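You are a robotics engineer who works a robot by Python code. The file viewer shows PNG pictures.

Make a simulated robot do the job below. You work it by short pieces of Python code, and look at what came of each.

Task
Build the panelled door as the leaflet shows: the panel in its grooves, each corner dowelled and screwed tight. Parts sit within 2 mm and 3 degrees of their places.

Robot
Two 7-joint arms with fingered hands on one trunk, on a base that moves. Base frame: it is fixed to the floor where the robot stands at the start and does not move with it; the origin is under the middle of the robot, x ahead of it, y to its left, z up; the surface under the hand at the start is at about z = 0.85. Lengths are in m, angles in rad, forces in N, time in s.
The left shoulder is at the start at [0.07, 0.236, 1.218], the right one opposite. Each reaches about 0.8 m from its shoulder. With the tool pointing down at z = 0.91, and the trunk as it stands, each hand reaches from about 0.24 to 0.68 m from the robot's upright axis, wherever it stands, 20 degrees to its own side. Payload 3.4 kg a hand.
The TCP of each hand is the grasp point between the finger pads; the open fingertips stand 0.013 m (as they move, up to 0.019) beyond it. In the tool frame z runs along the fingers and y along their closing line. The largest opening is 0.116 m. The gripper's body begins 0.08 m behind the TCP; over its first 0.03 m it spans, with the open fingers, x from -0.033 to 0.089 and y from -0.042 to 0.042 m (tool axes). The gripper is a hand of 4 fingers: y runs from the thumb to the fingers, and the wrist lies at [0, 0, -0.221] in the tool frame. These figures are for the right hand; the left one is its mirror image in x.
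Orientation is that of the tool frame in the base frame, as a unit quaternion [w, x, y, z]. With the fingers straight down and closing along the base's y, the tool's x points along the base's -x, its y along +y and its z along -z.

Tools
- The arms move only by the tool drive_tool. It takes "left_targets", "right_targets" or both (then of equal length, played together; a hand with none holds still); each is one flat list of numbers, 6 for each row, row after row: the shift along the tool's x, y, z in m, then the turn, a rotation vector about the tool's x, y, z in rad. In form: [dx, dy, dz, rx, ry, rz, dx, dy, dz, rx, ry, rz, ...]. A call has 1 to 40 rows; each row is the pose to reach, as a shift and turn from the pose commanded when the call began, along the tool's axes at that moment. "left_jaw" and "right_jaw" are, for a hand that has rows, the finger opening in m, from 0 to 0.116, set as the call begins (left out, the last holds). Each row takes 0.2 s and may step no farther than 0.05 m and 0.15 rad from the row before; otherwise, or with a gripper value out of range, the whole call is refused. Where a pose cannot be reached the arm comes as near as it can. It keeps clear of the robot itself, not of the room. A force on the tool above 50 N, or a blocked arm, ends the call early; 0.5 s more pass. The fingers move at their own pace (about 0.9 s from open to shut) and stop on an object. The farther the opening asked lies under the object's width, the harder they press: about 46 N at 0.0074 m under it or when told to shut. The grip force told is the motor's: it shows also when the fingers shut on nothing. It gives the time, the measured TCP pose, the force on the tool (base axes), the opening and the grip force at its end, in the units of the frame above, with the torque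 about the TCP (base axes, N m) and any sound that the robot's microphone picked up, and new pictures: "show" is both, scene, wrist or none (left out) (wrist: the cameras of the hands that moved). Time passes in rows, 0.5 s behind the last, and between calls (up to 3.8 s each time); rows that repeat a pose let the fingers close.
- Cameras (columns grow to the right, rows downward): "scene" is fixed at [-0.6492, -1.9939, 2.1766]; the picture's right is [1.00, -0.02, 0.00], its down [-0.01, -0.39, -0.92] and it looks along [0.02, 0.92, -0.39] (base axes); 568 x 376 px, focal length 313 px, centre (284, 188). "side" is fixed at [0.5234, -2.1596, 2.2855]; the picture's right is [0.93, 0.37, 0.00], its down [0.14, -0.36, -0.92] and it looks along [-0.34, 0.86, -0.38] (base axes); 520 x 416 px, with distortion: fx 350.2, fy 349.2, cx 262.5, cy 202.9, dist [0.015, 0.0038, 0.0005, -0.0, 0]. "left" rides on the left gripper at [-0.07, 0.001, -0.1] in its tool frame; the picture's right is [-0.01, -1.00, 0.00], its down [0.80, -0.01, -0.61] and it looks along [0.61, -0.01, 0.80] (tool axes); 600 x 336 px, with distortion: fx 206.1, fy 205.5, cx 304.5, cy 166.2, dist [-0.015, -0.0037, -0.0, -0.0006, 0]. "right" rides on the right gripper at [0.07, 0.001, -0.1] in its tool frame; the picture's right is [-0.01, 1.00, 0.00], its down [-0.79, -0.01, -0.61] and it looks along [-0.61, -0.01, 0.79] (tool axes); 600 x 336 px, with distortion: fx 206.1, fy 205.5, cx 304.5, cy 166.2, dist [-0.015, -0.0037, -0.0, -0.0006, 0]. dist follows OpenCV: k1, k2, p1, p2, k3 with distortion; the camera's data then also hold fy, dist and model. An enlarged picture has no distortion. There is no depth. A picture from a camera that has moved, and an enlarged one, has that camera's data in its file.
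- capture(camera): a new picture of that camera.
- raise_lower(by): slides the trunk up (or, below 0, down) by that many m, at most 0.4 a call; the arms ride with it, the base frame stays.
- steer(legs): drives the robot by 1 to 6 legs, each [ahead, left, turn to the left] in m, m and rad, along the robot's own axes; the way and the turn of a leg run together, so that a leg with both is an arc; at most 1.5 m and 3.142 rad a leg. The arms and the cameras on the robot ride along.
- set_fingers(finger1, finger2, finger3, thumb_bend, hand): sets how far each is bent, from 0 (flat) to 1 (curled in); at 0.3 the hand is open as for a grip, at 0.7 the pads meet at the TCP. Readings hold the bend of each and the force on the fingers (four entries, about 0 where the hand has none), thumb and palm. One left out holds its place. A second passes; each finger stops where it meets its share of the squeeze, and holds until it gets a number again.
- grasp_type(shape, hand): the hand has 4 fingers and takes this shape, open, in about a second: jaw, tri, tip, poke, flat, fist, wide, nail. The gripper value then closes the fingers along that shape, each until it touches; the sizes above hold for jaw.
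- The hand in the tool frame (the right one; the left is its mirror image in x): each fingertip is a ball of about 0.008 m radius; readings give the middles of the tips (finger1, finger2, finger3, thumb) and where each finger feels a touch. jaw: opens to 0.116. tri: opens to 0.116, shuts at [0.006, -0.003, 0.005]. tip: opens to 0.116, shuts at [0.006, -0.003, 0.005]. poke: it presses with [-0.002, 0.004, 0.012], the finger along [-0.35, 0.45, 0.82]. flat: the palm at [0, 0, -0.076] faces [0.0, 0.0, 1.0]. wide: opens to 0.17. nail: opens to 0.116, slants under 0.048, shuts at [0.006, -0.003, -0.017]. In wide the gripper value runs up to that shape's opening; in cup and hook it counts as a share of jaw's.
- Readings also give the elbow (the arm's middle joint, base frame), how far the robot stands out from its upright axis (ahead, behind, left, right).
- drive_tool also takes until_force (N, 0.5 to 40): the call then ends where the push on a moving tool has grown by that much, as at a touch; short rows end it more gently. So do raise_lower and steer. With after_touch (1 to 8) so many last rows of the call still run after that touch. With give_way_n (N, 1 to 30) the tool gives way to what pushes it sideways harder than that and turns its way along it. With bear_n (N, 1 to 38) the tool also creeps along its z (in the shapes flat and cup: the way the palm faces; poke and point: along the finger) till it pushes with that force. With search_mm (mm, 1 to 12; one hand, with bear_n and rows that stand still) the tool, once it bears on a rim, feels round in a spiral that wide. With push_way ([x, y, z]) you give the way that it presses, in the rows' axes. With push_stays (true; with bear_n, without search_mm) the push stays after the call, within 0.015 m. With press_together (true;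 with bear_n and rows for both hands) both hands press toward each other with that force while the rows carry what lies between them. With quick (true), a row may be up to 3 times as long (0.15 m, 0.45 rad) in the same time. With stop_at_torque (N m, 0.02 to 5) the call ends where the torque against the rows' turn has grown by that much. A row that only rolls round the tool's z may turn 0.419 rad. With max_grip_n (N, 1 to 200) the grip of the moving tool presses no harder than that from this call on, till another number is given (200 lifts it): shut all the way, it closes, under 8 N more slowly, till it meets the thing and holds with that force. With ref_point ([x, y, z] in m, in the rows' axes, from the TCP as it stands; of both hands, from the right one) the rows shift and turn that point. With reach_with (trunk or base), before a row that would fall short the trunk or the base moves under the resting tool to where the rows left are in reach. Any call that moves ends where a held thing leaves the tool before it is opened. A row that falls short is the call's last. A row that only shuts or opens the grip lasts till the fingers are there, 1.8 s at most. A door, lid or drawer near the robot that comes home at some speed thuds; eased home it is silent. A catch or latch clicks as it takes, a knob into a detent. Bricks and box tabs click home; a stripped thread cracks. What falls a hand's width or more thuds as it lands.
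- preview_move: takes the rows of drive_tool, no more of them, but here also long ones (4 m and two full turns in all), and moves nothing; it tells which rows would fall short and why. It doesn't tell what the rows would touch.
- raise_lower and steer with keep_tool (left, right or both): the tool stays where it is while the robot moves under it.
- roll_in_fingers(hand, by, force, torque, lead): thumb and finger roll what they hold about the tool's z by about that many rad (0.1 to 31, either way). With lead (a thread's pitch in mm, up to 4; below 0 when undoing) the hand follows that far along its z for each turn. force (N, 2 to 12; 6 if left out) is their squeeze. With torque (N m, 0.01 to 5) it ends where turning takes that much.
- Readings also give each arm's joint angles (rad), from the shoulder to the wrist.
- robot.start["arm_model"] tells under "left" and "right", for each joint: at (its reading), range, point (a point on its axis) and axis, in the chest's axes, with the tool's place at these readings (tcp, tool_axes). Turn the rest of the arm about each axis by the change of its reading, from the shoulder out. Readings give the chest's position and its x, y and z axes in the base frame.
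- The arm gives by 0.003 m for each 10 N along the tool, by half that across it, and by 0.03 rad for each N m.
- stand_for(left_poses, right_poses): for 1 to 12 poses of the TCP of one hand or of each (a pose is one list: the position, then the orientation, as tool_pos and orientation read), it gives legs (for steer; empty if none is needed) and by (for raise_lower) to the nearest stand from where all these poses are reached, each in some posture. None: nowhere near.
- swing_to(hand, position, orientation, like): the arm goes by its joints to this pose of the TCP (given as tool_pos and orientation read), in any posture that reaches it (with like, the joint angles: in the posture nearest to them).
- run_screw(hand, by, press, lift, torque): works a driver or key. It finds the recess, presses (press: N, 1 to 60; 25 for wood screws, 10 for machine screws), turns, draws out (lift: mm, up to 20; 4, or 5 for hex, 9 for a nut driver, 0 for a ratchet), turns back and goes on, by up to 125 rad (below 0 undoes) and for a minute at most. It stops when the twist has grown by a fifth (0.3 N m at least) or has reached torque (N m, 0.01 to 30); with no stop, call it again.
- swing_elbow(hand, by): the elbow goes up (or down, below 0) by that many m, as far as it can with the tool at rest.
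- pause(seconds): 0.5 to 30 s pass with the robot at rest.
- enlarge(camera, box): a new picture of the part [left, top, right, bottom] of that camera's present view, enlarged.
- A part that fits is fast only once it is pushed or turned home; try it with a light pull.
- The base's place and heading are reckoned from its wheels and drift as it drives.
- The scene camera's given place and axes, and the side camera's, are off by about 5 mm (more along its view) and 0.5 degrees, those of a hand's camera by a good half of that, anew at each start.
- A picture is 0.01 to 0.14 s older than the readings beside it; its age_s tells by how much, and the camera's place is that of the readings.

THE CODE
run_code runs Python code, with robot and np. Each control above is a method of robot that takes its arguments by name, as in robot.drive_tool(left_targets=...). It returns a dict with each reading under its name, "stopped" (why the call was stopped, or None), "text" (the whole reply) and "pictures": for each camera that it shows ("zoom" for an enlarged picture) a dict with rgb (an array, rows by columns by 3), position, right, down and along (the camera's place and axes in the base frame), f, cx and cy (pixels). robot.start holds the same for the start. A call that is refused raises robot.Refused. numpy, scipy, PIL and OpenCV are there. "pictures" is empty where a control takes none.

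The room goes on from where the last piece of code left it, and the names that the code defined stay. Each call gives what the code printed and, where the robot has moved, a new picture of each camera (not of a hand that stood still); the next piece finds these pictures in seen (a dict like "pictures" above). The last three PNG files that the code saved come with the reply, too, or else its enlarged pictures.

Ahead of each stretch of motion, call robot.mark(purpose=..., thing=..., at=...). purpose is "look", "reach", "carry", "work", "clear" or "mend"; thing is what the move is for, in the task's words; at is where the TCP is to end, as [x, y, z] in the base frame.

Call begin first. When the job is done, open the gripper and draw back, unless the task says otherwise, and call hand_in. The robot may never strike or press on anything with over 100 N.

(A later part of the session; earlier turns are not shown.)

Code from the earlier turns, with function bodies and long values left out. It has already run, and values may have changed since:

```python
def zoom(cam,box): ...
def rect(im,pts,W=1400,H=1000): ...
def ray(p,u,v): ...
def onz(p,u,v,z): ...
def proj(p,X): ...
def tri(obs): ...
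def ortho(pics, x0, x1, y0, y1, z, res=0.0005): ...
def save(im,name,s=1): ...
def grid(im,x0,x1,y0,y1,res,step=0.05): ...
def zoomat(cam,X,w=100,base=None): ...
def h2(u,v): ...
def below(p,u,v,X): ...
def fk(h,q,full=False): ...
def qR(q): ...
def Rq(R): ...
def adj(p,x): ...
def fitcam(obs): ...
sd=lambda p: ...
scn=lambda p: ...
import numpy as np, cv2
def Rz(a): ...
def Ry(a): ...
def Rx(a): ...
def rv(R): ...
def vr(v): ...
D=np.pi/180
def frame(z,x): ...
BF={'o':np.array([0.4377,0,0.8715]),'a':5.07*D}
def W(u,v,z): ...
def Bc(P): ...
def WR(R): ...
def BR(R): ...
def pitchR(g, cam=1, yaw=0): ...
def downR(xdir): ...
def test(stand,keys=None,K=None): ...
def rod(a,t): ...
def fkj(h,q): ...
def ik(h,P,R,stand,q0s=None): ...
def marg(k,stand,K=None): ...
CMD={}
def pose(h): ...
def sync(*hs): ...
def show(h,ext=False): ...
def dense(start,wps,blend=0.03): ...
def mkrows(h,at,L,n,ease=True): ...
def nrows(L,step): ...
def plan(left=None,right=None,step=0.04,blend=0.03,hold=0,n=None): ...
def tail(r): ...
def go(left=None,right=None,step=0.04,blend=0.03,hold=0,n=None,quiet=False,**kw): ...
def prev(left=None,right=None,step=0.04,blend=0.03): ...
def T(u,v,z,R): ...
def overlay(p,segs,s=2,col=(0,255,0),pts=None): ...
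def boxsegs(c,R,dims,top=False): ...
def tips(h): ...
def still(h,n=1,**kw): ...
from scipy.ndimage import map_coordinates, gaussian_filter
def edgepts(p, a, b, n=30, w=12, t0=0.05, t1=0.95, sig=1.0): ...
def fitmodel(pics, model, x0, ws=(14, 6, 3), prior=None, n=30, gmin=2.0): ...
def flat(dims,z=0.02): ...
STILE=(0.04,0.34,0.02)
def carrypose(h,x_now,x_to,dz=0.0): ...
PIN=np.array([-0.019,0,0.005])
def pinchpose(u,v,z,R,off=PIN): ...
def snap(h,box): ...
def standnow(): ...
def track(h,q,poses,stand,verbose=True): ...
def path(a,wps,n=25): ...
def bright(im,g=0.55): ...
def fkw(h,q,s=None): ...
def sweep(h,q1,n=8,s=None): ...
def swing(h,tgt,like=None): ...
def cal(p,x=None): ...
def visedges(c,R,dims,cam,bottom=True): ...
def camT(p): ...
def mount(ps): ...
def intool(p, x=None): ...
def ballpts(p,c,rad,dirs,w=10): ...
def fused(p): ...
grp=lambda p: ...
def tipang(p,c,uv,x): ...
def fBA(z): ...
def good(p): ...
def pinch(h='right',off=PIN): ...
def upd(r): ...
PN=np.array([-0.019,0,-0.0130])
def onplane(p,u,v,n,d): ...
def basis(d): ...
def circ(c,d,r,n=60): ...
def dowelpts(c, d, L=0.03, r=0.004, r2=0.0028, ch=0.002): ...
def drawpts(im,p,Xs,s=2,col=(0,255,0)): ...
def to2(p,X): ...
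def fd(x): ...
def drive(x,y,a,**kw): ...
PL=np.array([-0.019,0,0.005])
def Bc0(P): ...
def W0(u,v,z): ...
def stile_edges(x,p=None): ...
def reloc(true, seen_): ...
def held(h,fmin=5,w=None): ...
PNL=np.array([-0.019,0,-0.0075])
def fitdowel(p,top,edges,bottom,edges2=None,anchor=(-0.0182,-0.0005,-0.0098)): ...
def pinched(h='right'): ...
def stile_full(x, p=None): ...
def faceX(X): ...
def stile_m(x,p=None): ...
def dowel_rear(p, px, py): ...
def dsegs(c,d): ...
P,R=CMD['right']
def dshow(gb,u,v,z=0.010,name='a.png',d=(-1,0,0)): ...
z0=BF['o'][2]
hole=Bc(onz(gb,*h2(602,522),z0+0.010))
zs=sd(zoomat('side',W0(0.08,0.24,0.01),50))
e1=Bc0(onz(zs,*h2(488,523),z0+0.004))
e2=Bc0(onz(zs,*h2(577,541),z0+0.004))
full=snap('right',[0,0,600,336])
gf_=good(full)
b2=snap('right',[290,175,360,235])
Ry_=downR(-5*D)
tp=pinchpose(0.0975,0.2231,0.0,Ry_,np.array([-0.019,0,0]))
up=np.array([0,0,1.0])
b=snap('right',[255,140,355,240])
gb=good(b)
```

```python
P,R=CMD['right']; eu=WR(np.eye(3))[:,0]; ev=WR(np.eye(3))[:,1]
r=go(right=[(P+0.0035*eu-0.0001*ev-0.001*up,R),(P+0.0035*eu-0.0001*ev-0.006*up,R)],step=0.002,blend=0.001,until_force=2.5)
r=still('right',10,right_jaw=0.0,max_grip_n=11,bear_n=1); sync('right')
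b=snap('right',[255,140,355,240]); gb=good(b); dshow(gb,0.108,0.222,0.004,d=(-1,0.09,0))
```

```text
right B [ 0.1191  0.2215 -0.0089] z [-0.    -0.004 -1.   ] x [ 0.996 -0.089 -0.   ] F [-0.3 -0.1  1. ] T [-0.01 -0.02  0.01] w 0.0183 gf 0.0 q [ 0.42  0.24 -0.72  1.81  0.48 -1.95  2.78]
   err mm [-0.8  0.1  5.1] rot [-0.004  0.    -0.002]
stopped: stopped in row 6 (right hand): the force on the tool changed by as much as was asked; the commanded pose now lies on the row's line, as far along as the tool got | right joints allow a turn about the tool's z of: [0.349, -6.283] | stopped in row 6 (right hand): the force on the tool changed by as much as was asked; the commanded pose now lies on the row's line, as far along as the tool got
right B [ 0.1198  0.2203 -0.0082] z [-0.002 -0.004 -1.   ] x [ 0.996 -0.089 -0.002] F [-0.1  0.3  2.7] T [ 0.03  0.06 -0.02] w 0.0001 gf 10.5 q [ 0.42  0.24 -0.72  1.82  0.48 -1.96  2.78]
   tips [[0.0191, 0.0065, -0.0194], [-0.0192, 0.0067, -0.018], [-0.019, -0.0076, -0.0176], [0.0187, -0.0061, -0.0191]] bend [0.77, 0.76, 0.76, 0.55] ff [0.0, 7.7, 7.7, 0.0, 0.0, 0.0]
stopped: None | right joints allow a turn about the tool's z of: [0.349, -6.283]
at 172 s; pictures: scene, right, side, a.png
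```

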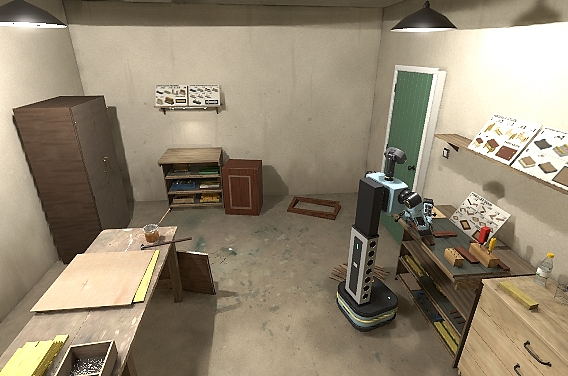

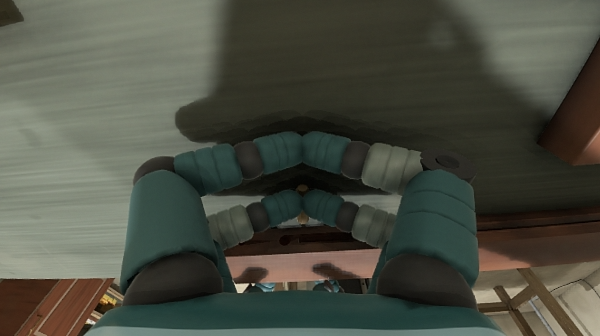

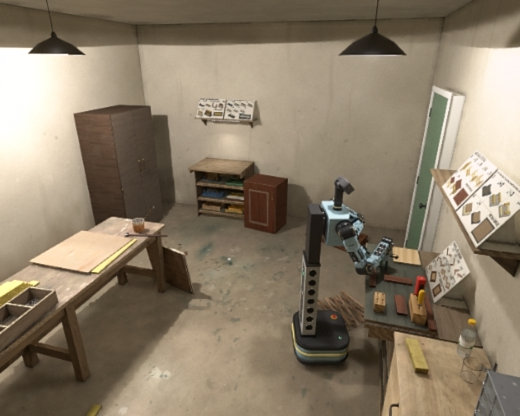

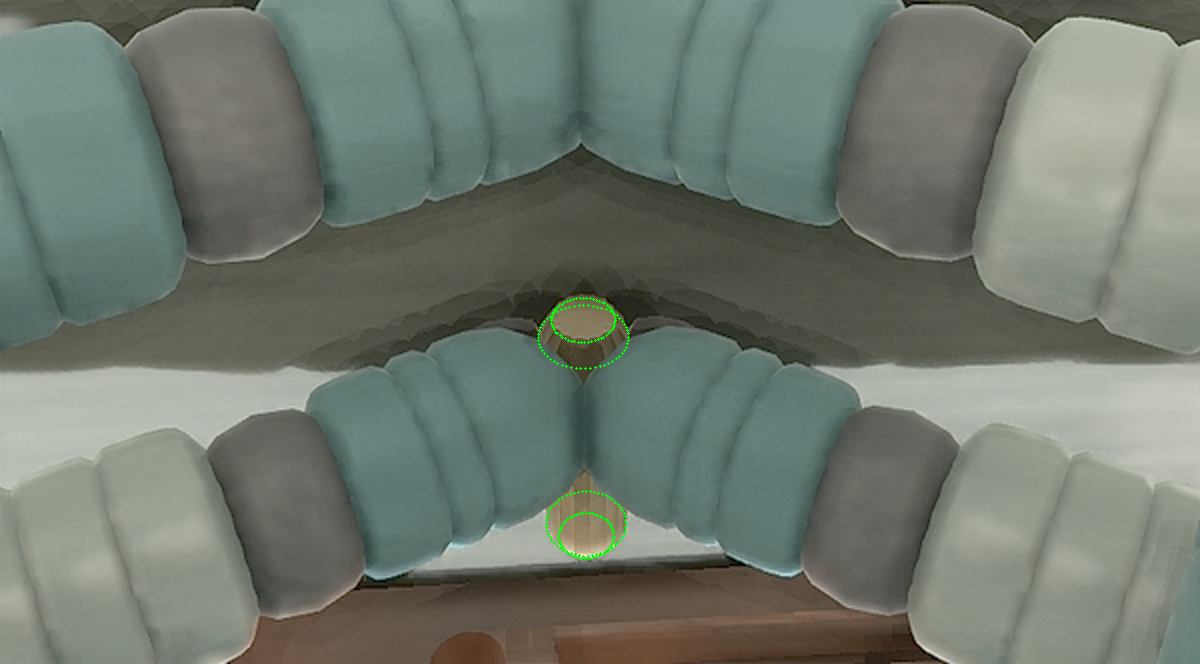

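```python
robot.mark(purpose='carry',thing='first dowel to its hole in the stile',at=list(W(0.1105,0.2367,-0.008)))
P,R=CMD['right']; z=Bc(P)[2]
r=go(right=[T(0.1110,0.2367,z,downR(0.0))],step=0.005,bear_n=2,hold=1)
show('right',1)
b=snap('right',[255,160,355,260]); gb=good(b)
P,R=pose('right'); rear=Bc(P+R@[-0.0119,-0.0007*np.sign((BR(R)[:,1])[1])*-1,0]); print(rear)
dshow(gb,rear[0],rear[1],0.004,d=-BR(R)[:,0]*[1,1,0])
```

```text
right B [ 0.1113  0.2361 -0.0077] z [-0.002  0.    -1.   ] x [ 1.     0.001 -0.002] F [ 0.6 -1.1  1.8] T [-0.01  0.02  0.  ] w 0.0001 gf 11.3 q [ 0.44  0.22 -0.76  1.8   0.48 -1.95  2.72]
   err mm [ 0.3 -0.6  0.5] rot [0.    0.002 0.001]
stopped: None | right joints allow a turn about the tool's z of: [0.524, -6.109]
right B [ 0.1113  0.2361 -0.0077] z [-0.002  0.    -1.   ] x [ 1.     0.001 -0.002] F [ 0.6 -1.1  1.8] T [-0.01  0.02  0.  ] w 0.0001 gf 11.3 q [ 0.44  0.22 -0.76  1.8   0.48 -1.95  2.72]
   tips [[0.0191, 0.0065, -0.0194], [-0.0192, 0.0067, -0.018], [-0.019, -0.0076, -0.0176], [0.0185, -0.0048, -0.0183]] bend [0.77, 0.76, 0.76, 0.55] ff [0.0, 9.6, 8.6, 0.0, 0.1, 0.0]
[ 0.0994  0.2368 -0.0077]
at 174 s; pictures: scene, right, side, a.png
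```

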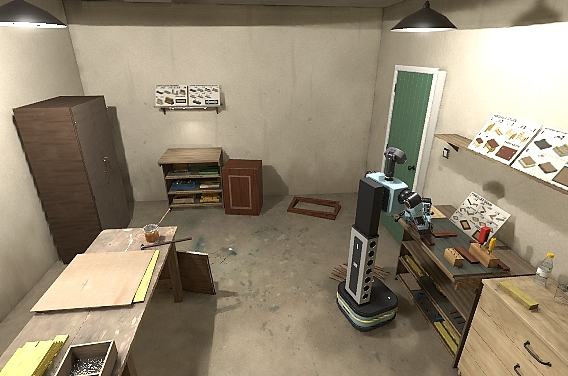

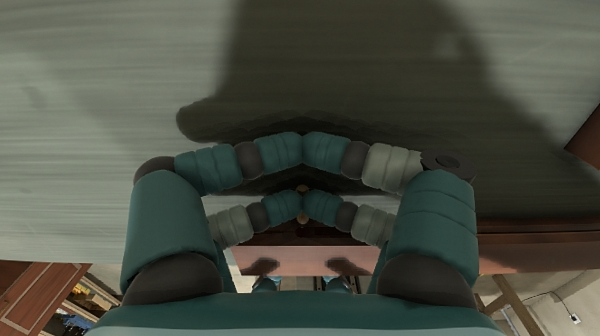

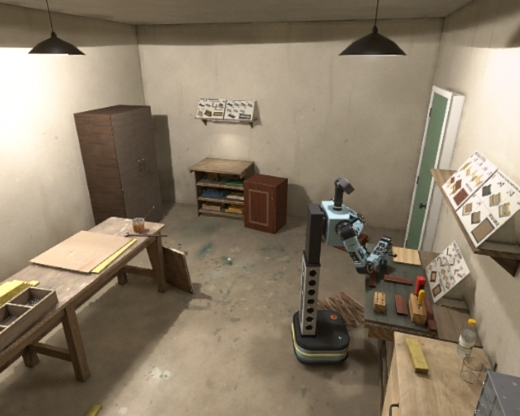

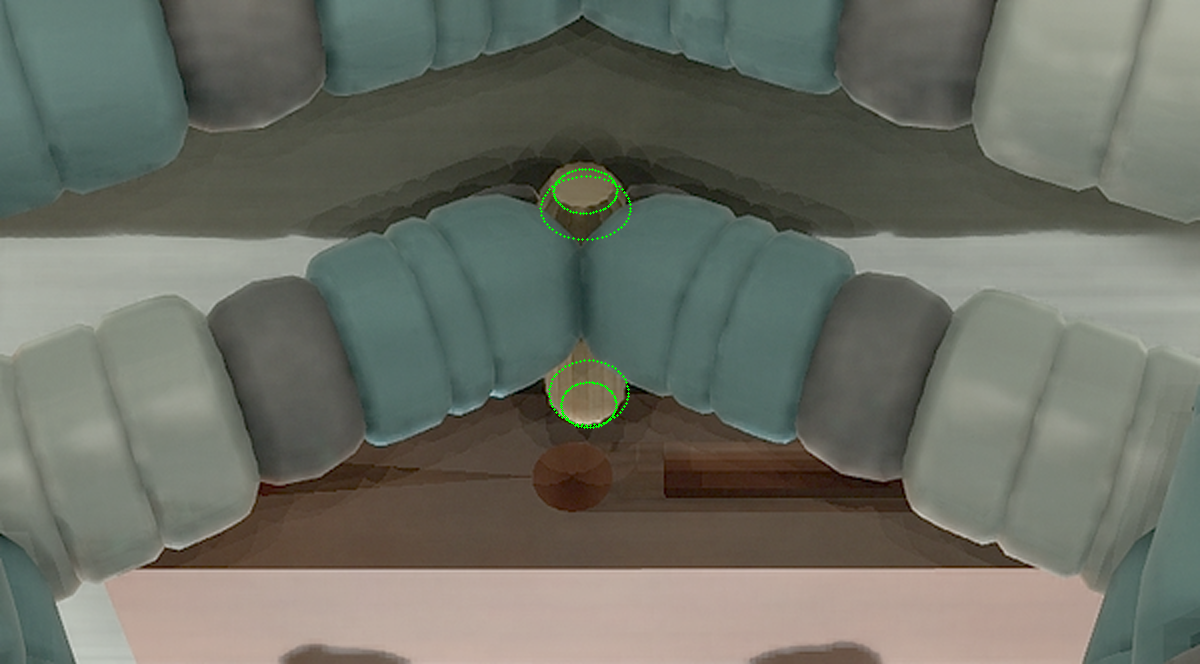

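```python
hole=Bc(onz(gb,*h2(572.5,477),z0+0.010)); print('hole',hole)
tipB=Bc(onz(gb,*h2(585.5,395),z0+0.004)); print('tip',tipB)
dv=hole[1]-tipB[1]; print(dv)
P,R=pose('right'); sync('right'); B=Bc(P)
robot.mark(purpose='work',thing='first dowel into the stile',at=list(W(B[0]-0.018,B[1]+dv,-0.0006)))
a0=CMD['right']
wp=[(0,dv,0.0040),(-0.0005,dv,0.0071),(-0.002,dv,0.0071),(-0.005,dv,0.0071),(-0.009,dv,0.0071),(-0.0135,dv,0.0071),(-0.018,dv,0.0071)]
rows=[]
for w in wp: rows+=list(R.T@(WR(np.eye(3))@np.array(w)))+[0,0,0]
r=upd(robot.drive_tool(right_targets=[float(x) for x in rows])); sync('right'); show('right',1); show('left',1); print(tail(r))
b=snap('right',[255,140,355,240]); gb=good(b)
dshow(gb,0.085,hole[1],0.010)
save(zoomat('side',W0(0.08,0.24,0.01),50),'b.png',2)
```

```text
hole [0.0658 0.2385 0.01  ]
tip [0.071  0.2372 0.004 ]
0.00130563225996988
right B [0.0922 0.2381 0.0001] z [-0.002  0.    -1.   ] x [ 1.     0.001 -0.002] F [ 3.8 -0.6  4.3] T [0.03 0.14 0.03] w 0.0001 gf 11.4 q [ 0.41  0.21 -0.77  1.86  0.47 -1.99  2.76]
   tips [[0.0191, 0.0065, -0.0194], [-0.0192, 0.0067, -0.018], [-0.0193, -0.0067, -0.0196], [0.0185, -0.0048, -0.0183]] bend [0.77, 0.76, 0.76, 0.55] ff [0.0, 9.2, 8.5, 0.0, 0.0, 0.0]
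left B [0.0216 0.2369 0.026 ] z [ 0.704  0.002 -0.711] x [0.711 0.001 0.704] F [-4.3  0.3 -0.5] T [-0.03  0.08  0.09] w 0.0292 gf 0.0 q [ 1.02  0.28 -1.92  2.23  0.08 -1.69  0.16]
   tips [[-0.0192, 0.0235, 0.0048], [0.019, 0.0227, 0.0052], [0.019, -0.0232, 0.005], [-0.0178, -0.0235, 0.0059]] bend [0.6, 0.6, 0.6, 0.6] ff [0.4, 0.0, 0.0, 0.1, 4.8, 0.0]
right joints allow a turn about the tool's z of: [0.175, -6.283]
at 176 s; pictures: scene, right, side, a.png, b.png
```

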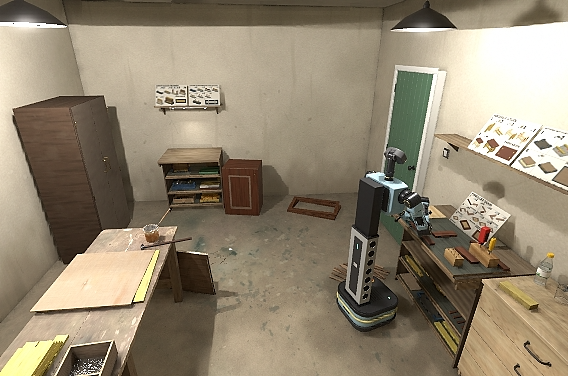

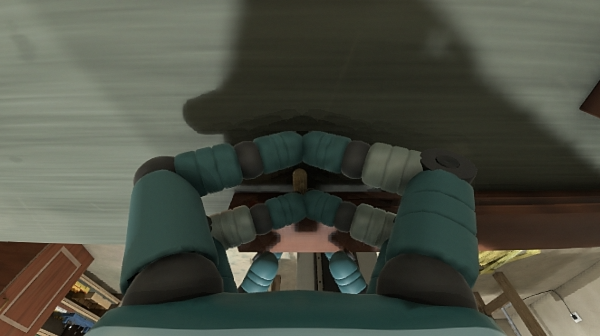

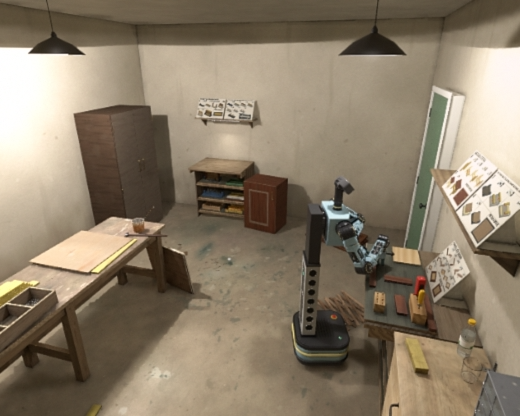

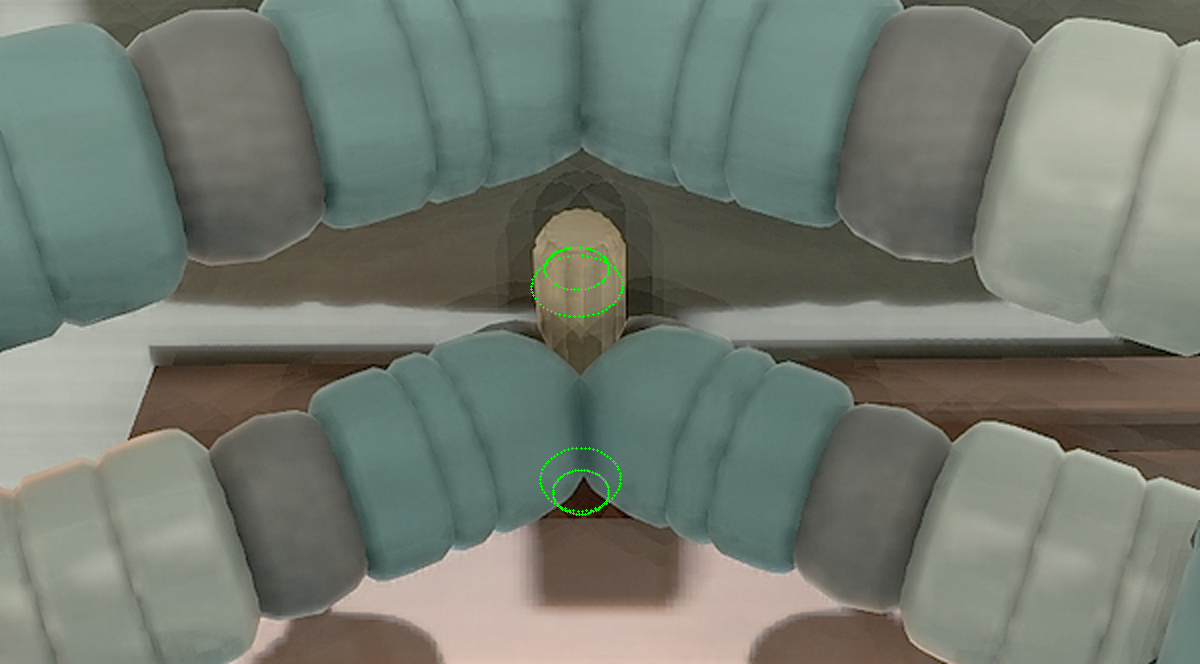

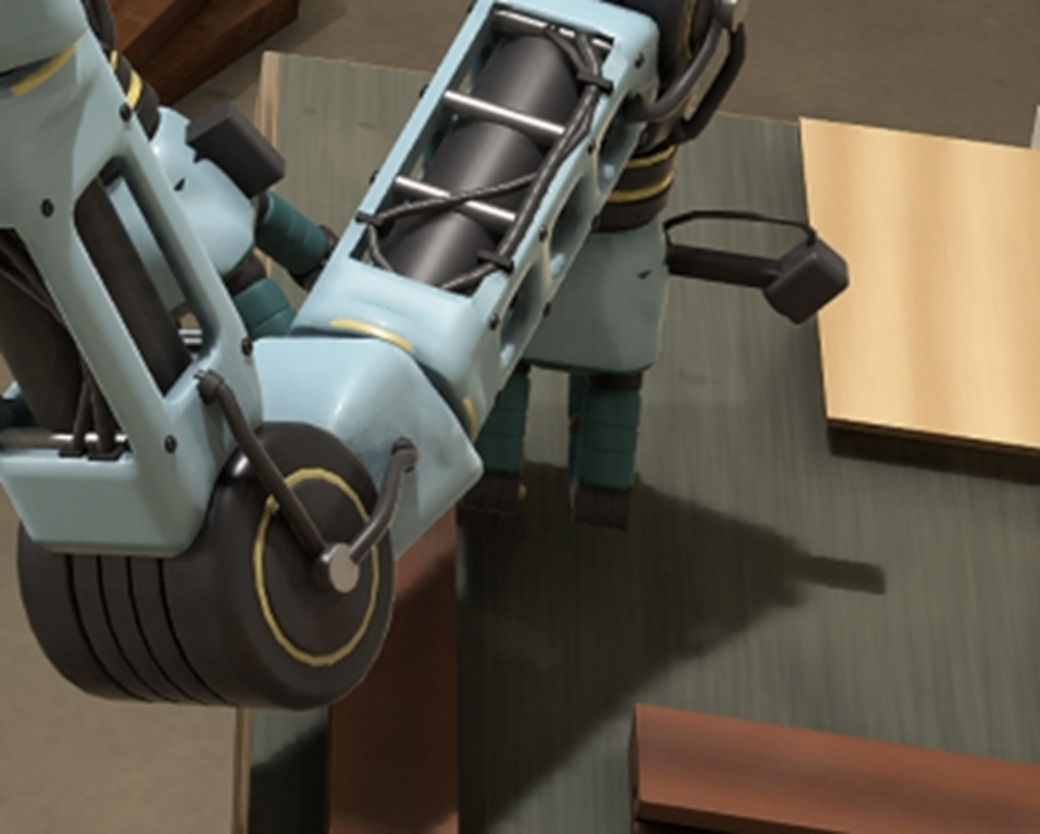

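```python
robot.mark(purpose='reach',thing='rear end of the first dowel',at=list(W(0.125,0.238,-0.004)))
P,R=pose('right'); B=Bc(P)
wp=[(0,0,0),(0.002,0,0),(0.012,0,-0.001),(0.024,0,-0.003),(0.033,0,-0.004)]
def relrows(h,wp):
    R=CMD[h][1]; rows=[]
    for w in wp: rows+=list(R.T@(WR(np.eye(3))@np.array(w[:3],float)))+(list(R.T@(WR(np.eye(3))@np.array(w[3:],float))) if len(w)>3 else [0,0,0])
    return [float(x) for x in rows]
r=upd(robot.drive_tool(right_targets=relrows('right',wp),right_jaw=0.02)); sync('right'); show('right',1); show('left',1); print(tail(r))
b=snap('right',[255,160,355,260]); gb=good(b)
dshow(gb,0.0905,hole[1],0.010)
save(zoomat('side',W0(0.08,0.24,0.01),50),'b.png',2)
```

```text
right B [ 0.1257  0.2381 -0.0069] z [ 0.     0.002 -1.   ] x [ 1.    -0.001  0.   ] F [-1.5  0.1  0.1] T [ 0.02 -0.    0.01] w 0.02 gf 0.0 q [ 0.47  0.2  -0.74  1.74  0.48 -1.94  2.69]
   tips [[0.0188, 0.0174, -0.0159], [-0.019, 0.0187, -0.0167], [-0.0188, -0.0172, -0.017], [0.0194, -0.0176, -0.0168]] bend [0.68, 0.69, 0.68, 0.48] ff [0.0, 0.0, 0.0, 0.0, 0.0, 0.1]
left B [0.0231 0.2377 0.0275] z [ 0.705  0.002 -0.709] x [0.709 0.002 0.705] F [-0.1  0.  -0.5] T [0.   0.01 0.02] w 0.0286 gf 0.0 q [ 1.02  0.28 -1.92  2.23  0.08 -1.69  0.16]
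   tips [[-0.0192, 0.0235, 0.0048], [0.019, 0.0227, 0.0052], [0.019, -0.0232, 0.005], [-0.0178, -0.0235, 0.0059]] bend [0.6, 0.6, 0.6, 0.6] ff [0.0, 0.1, 0.0, 0.0, 0.0, 0.0]
right joints allow a turn about the tool's z of: [0.524, -6.109]
at 179 s; pictures: scene, right, side, a.png, b.png
```

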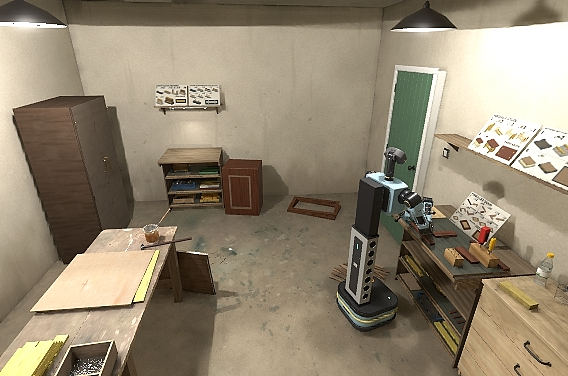

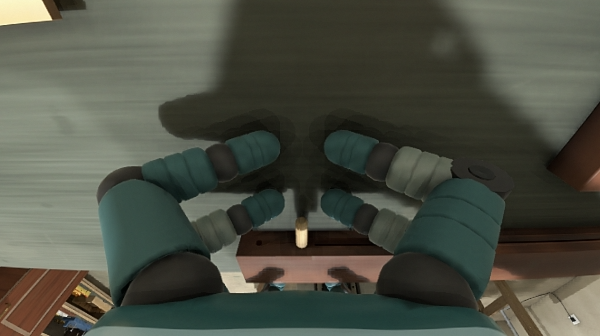

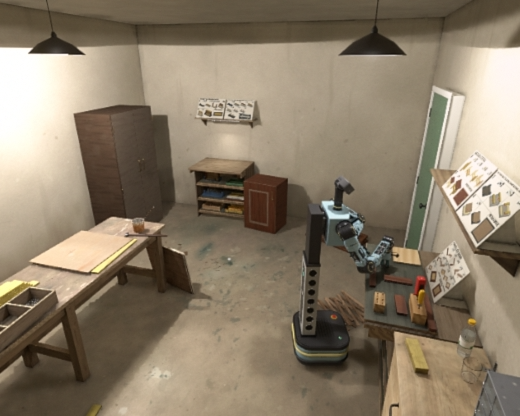

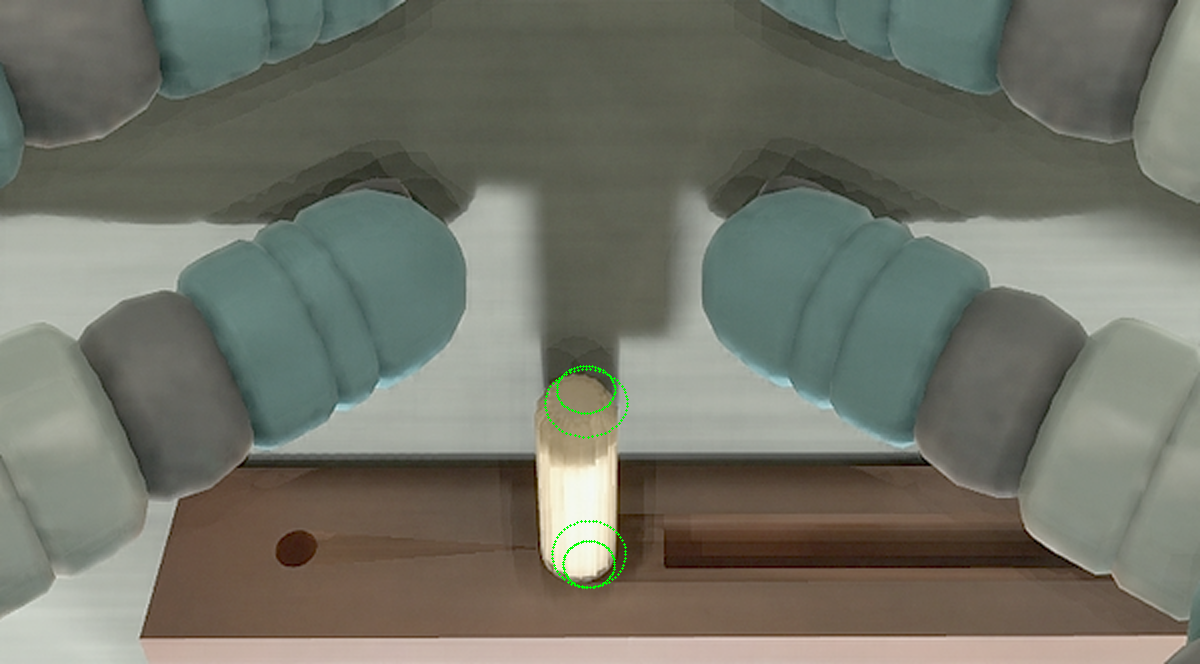

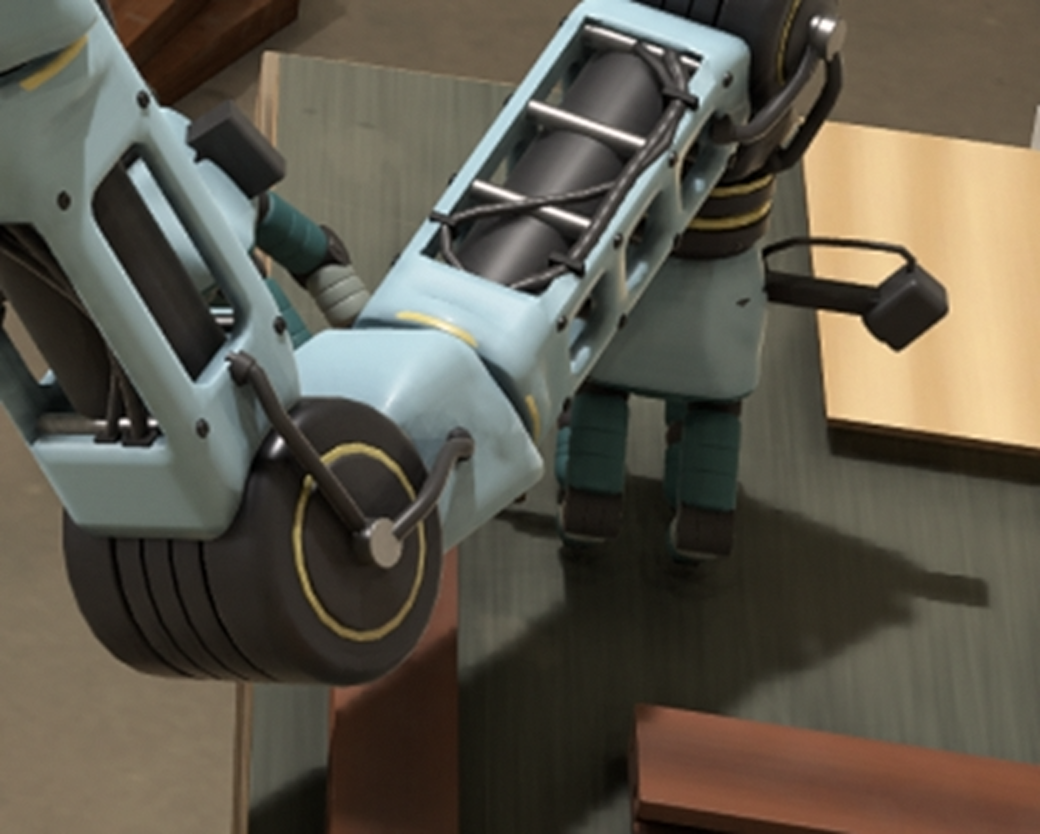

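```python
robot.mark(purpose='work',thing='press the first dowel home',at=list(W(0.100,0.2388,-0.0065)))
wp=[(0,0.0006,0.0003),(-0.002,0.0006,0.0003)]+[(-0.005-0.003*i,0.0006,0.0003) for i in range(10)]
r=upd(robot.drive_tool(right_targets=relrows('right',wp),right_jaw=0.0,max_grip_n=25,until_force=18)); sync('right'); show('right',1); show('left',1); print(tail(r))
def look_dowel(box=[255,160,355,260],x0=[0.043,0.113,0.0]):
    full=snap('right',[0,0,600,336]); x=fitmodel([good(full)],stile_m,x0,ws=(10,4,2))
    b=snap('right',box); gb=good(b); return x,gb
x,gb=look_dowel([0.043,0.113,0.0] and [255,160,355,260])
save(bright(gb),'a.png',2)
save(bright(snap('left',[200,60,420,200])),'b.png',2)
```

```text
right B [ 0.0972  0.2381 -0.0044] z [ 0.004  0.002 -1.   ] x [ 1.    -0.005  0.004] F [15.8  0.7  1.8] T [0.   0.24 0.02] w 0.0 gf 10.4 q [ 0.42  0.21 -0.78  1.84  0.47 -1.97  2.76]
   tips [[0.0192, 0.0047, -0.0178], [-0.0187, 0.0047, -0.0195], [-0.0187, -0.0049, -0.018], [0.0197, -0.0052, -0.0186]] bend [0.77, 0.77, 0.77, 0.56] ff [0.0, 0.0, 0.1, 0.0, 0.0, 0.1]
left B [0.0175 0.2376 0.0267] z [ 0.696  0.003 -0.718] x [0.718 0.003 0.696] F [-16.3   1.5   1.3] T [-0.02  0.32  0.08] w 0.0225 gf 2.5 q [ 1.02  0.28 -1.92  2.24  0.09 -1.7   0.16]
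   tips [[-0.0194, 0.0102, 0.0009], [0.0189, 0.0121, 0.0017], [0.0189, -0.0119, 0.002], [-0.0187, -0.0148, 0.0023]] bend [0.7, 0.68, 0.68, 0.62] ff [6.5, 0.0, 0.1, 0.0, 10.4, 0.0]
right joints allow a turn about the tool's z of: [0.349, -6.283]
fit [0.0422 0.1156 0.0504] n 53 inl 43 med 0.49
at 182 s; pictures: scene, right, left, side, a.png, b.png
```

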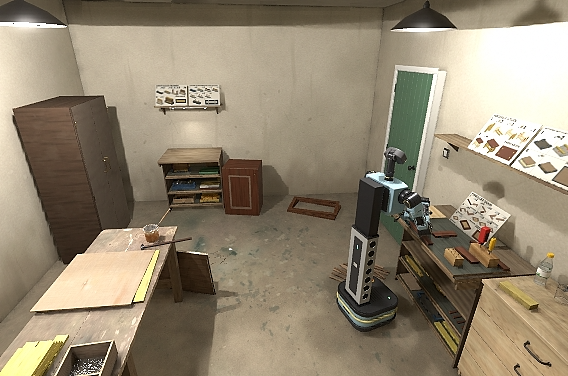

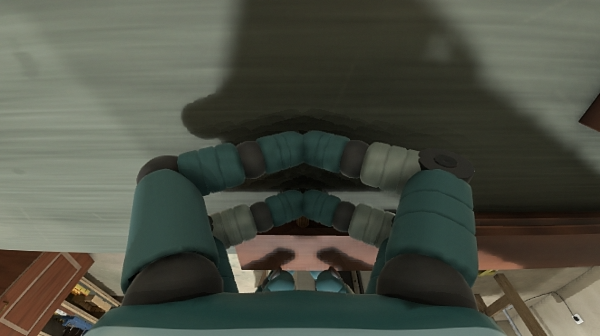

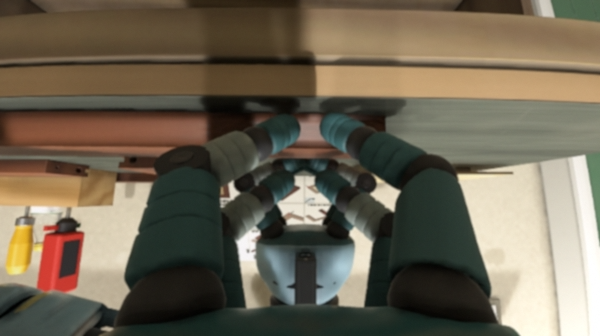

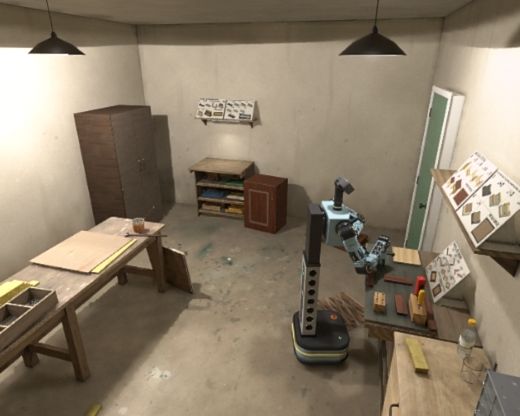

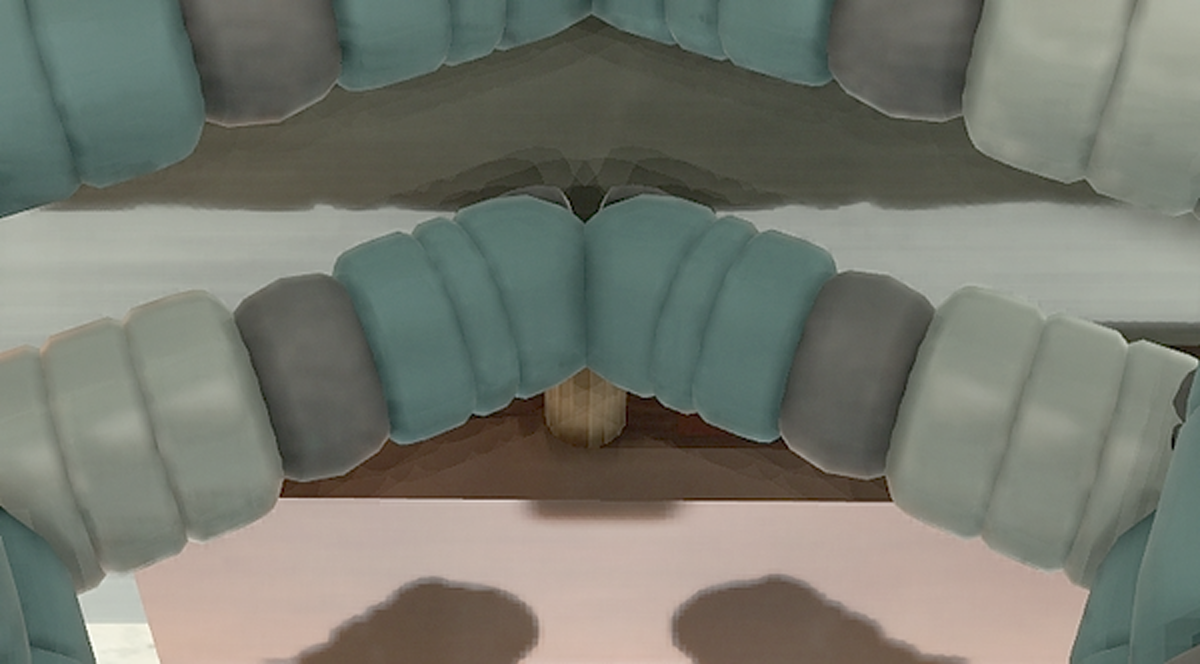

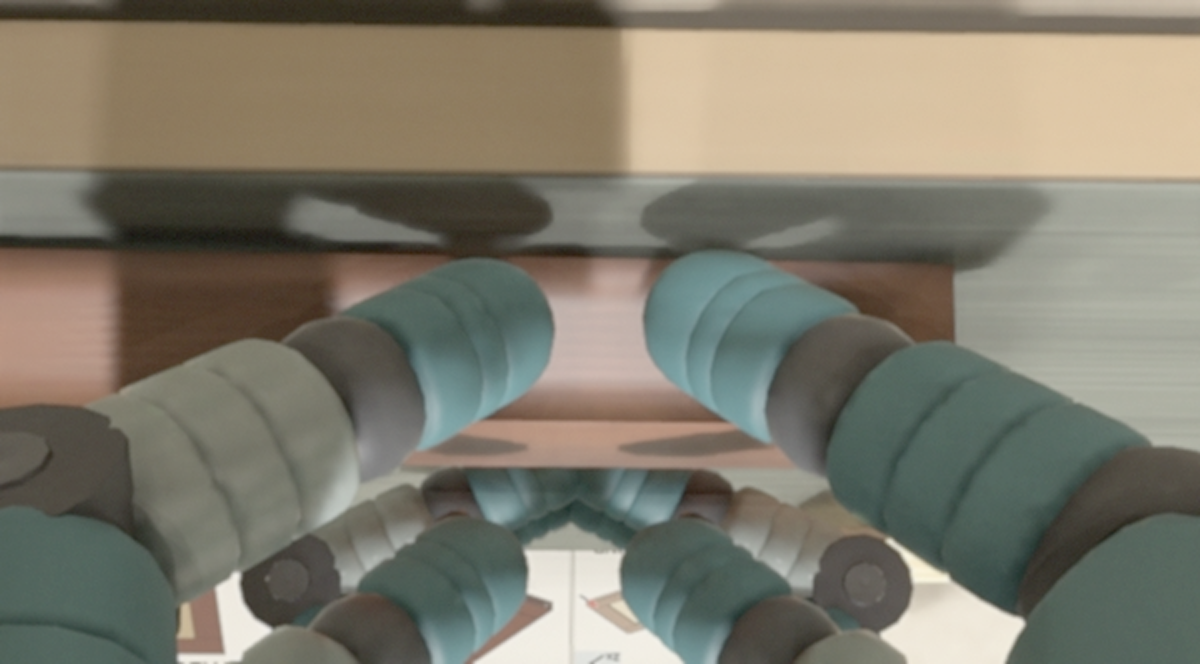

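```python
full=snap('right',[0,0,600,336]); gf_=good(full)
for x0 in ([0.038,0.113,0.01],[0.040,0.113,0.03]):
    x=fitmodel([gf_],stile_m,x0,ws=(6,3,2))
save(overlay(gf_,boxsegs(W(x[0],x[1],0.01),WR(Rz(x[2])),STILE),2),'a.png')
print('top inner edge',Bc(onz(gb,*h2(585,500),z0+0.020)),'hole top',Bc(onz(gb,*h2(586,447),z0+0.014)))
save(zoomat('side',W0(0.06,0.15,0.01),70),'b.png',2)
```

```text
fit [0.035  0.1152 0.0102] n 75 inl 67 med 0.42
fit [0.042  0.1158 0.0501] n 50 inl 38 med 0.5
top inner edge [0.0572 0.2389 0.02  ] hole top [0.057  0.2388 0.014 ]
at 182 s; pictures: a.png, b.png
```

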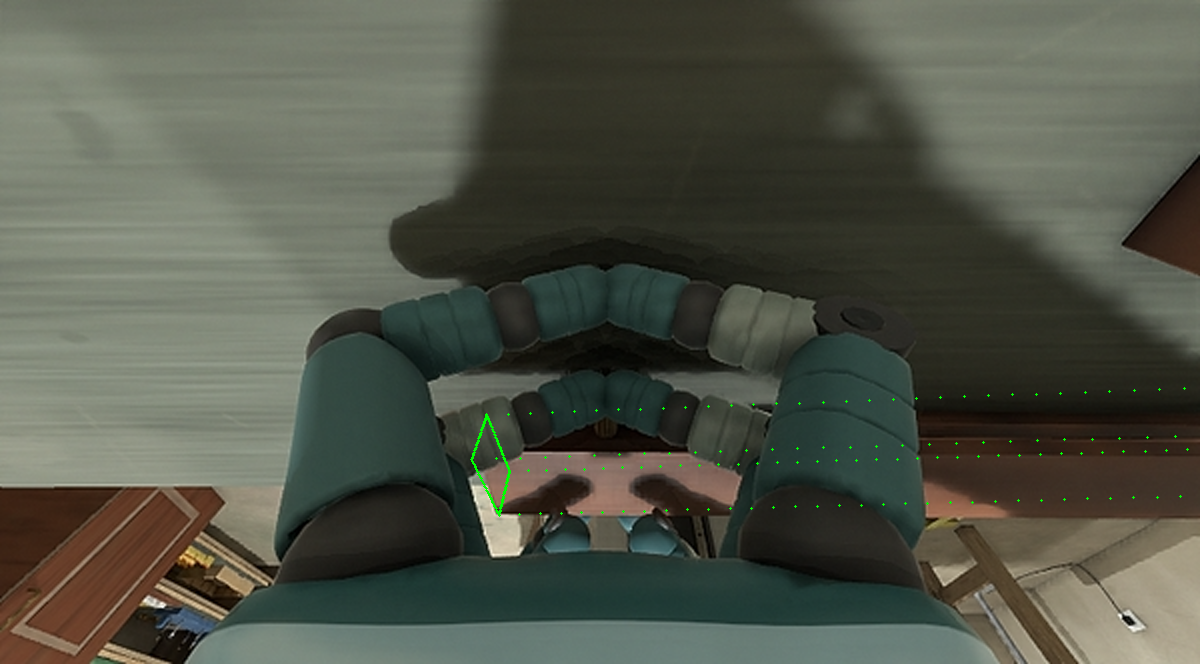

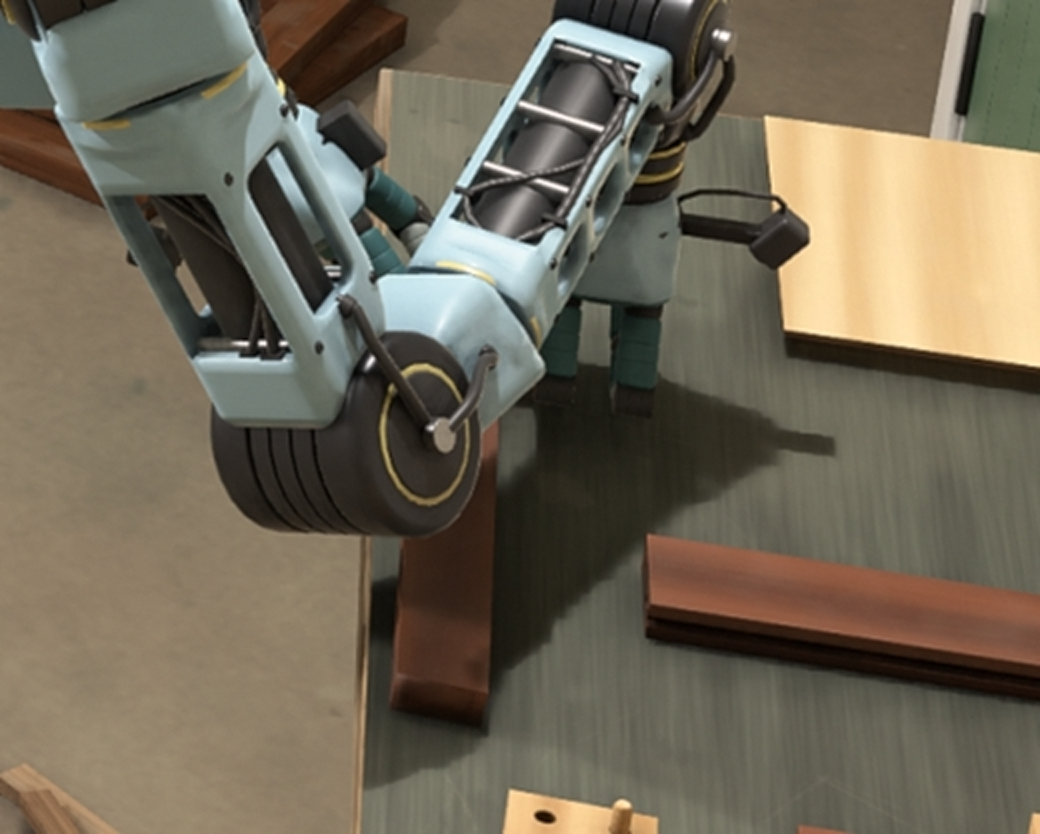

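```python
wp=[(-0.002*(i+1),0,-0.0003*(i+1)) for i in range(5)]
r=upd(robot.drive_tool(right_targets=relrows('right',wp),until_force=13)); sync('right'); show('right',1); show('left',1); print(tail(r))
b=snap('right',[255,160,355,260]); gb=good(b); save(bright(gb),'a.png',2)
def topedge(gb,cols=(500,560,640,700),rows=(440,600)):
    im=gaussian_filter(gb['rgb'].astype(float),(1,1,0)); out=[]
    for c in cols:
        pr=im[rows[0]//2:rows[1]//2,c//2].sum(1); g=np.diff(pr); j=g.argmax(); out.append(Bc(onz(gb,c//2,rows[0]//2+j+0.5,z0+0.020)))
    return np.array(out)
te=topedge(gb); print(te); print('gap ball centre - face',pinch('right',np.array([-0.019,0,-0.018]))[0]-te[:,0].mean())
```

```text
right B [ 0.0839  0.2389 -0.0044] z [ 0.     0.002 -1.   ] x [ 1.    -0.003  0.   ] F [ 9.9 -1.6  8.2] T [0.   0.3  0.06] w 0.0 gf 19.0 q [ 0.4   0.21 -0.78  1.87  0.46 -1.98  2.78]
   tips [[0.0192, 0.0047, -0.0178], [-0.0188, 0.0074, -0.0181], [-0.0188, -0.0076, -0.0183], [0.0187, -0.0051, -0.0183]] bend [0.77, 0.76, 0.76, 0.56] ff [0.0, 19.8, 18.2, 0.0, 0.1, 0.1]
left B [0.0196 0.2369 0.0277] z [ 0.698  0.002 -0.716] x [ 0.716 -0.001  0.698] F [-13.6   1.2   2.1] T [0.02 0.27 0.01] w 0.0272 gf 0.9 q [ 1.02  0.28 -1.92  2.24  0.09 -1.7   0.16]
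   tips [[-0.0194, 0.0141, 0.0012], [0.0186, 0.0211, 0.004], [0.0191, -0.0206, 0.0041], [-0.019, -0.0178, 0.0028]] bend [0.67, 0.61, 0.61, 0.61] ff [6.9, 0.0, 0.1, 0.1, 6.0, 0.0]
right joints allow a turn about the tool's z of: [0.349, -6.283]
[[0.0435 0.2473 0.02  ]
 [0.0399 0.2417 0.02  ]
 [0.0399 0.234  0.02  ]
 [0.0453 0.2284 0.02  ]]
gap ball centre - face 0.022756375927781264
at 184 s; pictures: scene, right, left, side, a.png
```

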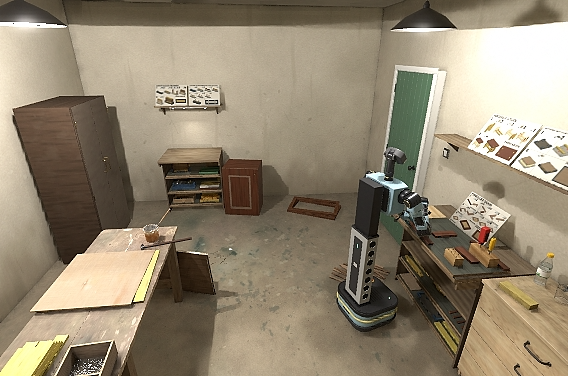

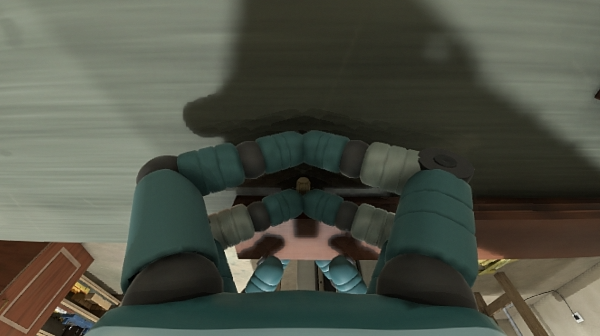

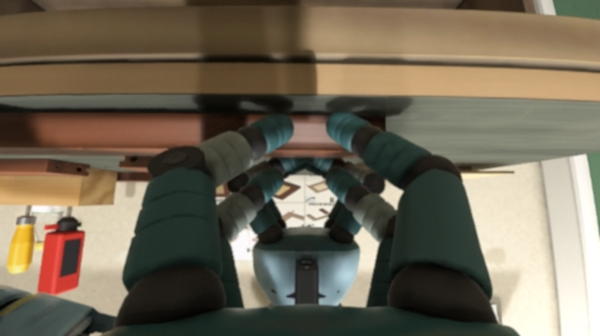

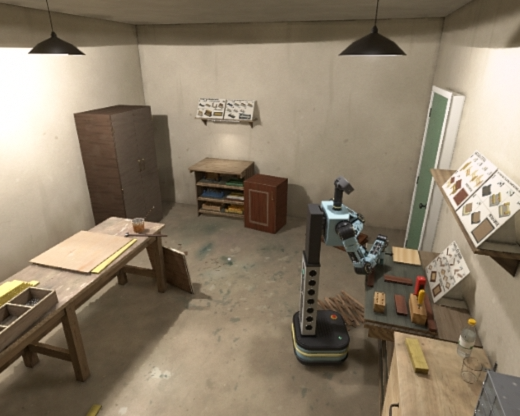

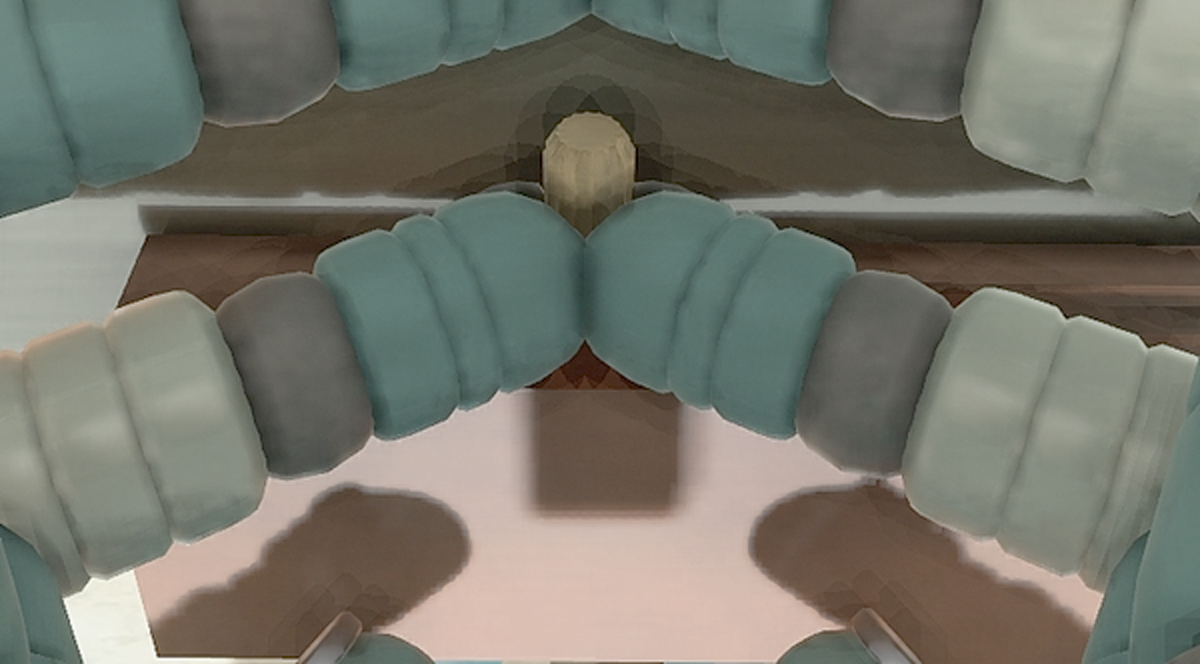

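```python
print('rear',Bc(onz(gb,*h2(590,112),z0+0.0072)),'face',Bc(onz(gb,*h2(585,390),z0+0.020)),'lower face',Bc(onz(gb,*h2(200,236),z0+0.0)),Bc(onz(gb,*h2(1100,245),z0+0.0)),'outer',Bc(onz(gb,*h2(585,660),z0+0.020)))
dshow(gb,0.078,0.2385,0.010)
save(zoomat('side',W0(0.08,0.24,0.01),50),'b.png',2)
```

```text
rear [0.0802 0.2385 0.0072] face [0.0591 0.2391 0.02  ] lower face [0.058  0.2777 0.    ] [0.0562 0.1876 0.    ] outer [0.0134 0.2397 0.02  ]
at 184 s; pictures: a.png, b.png
```

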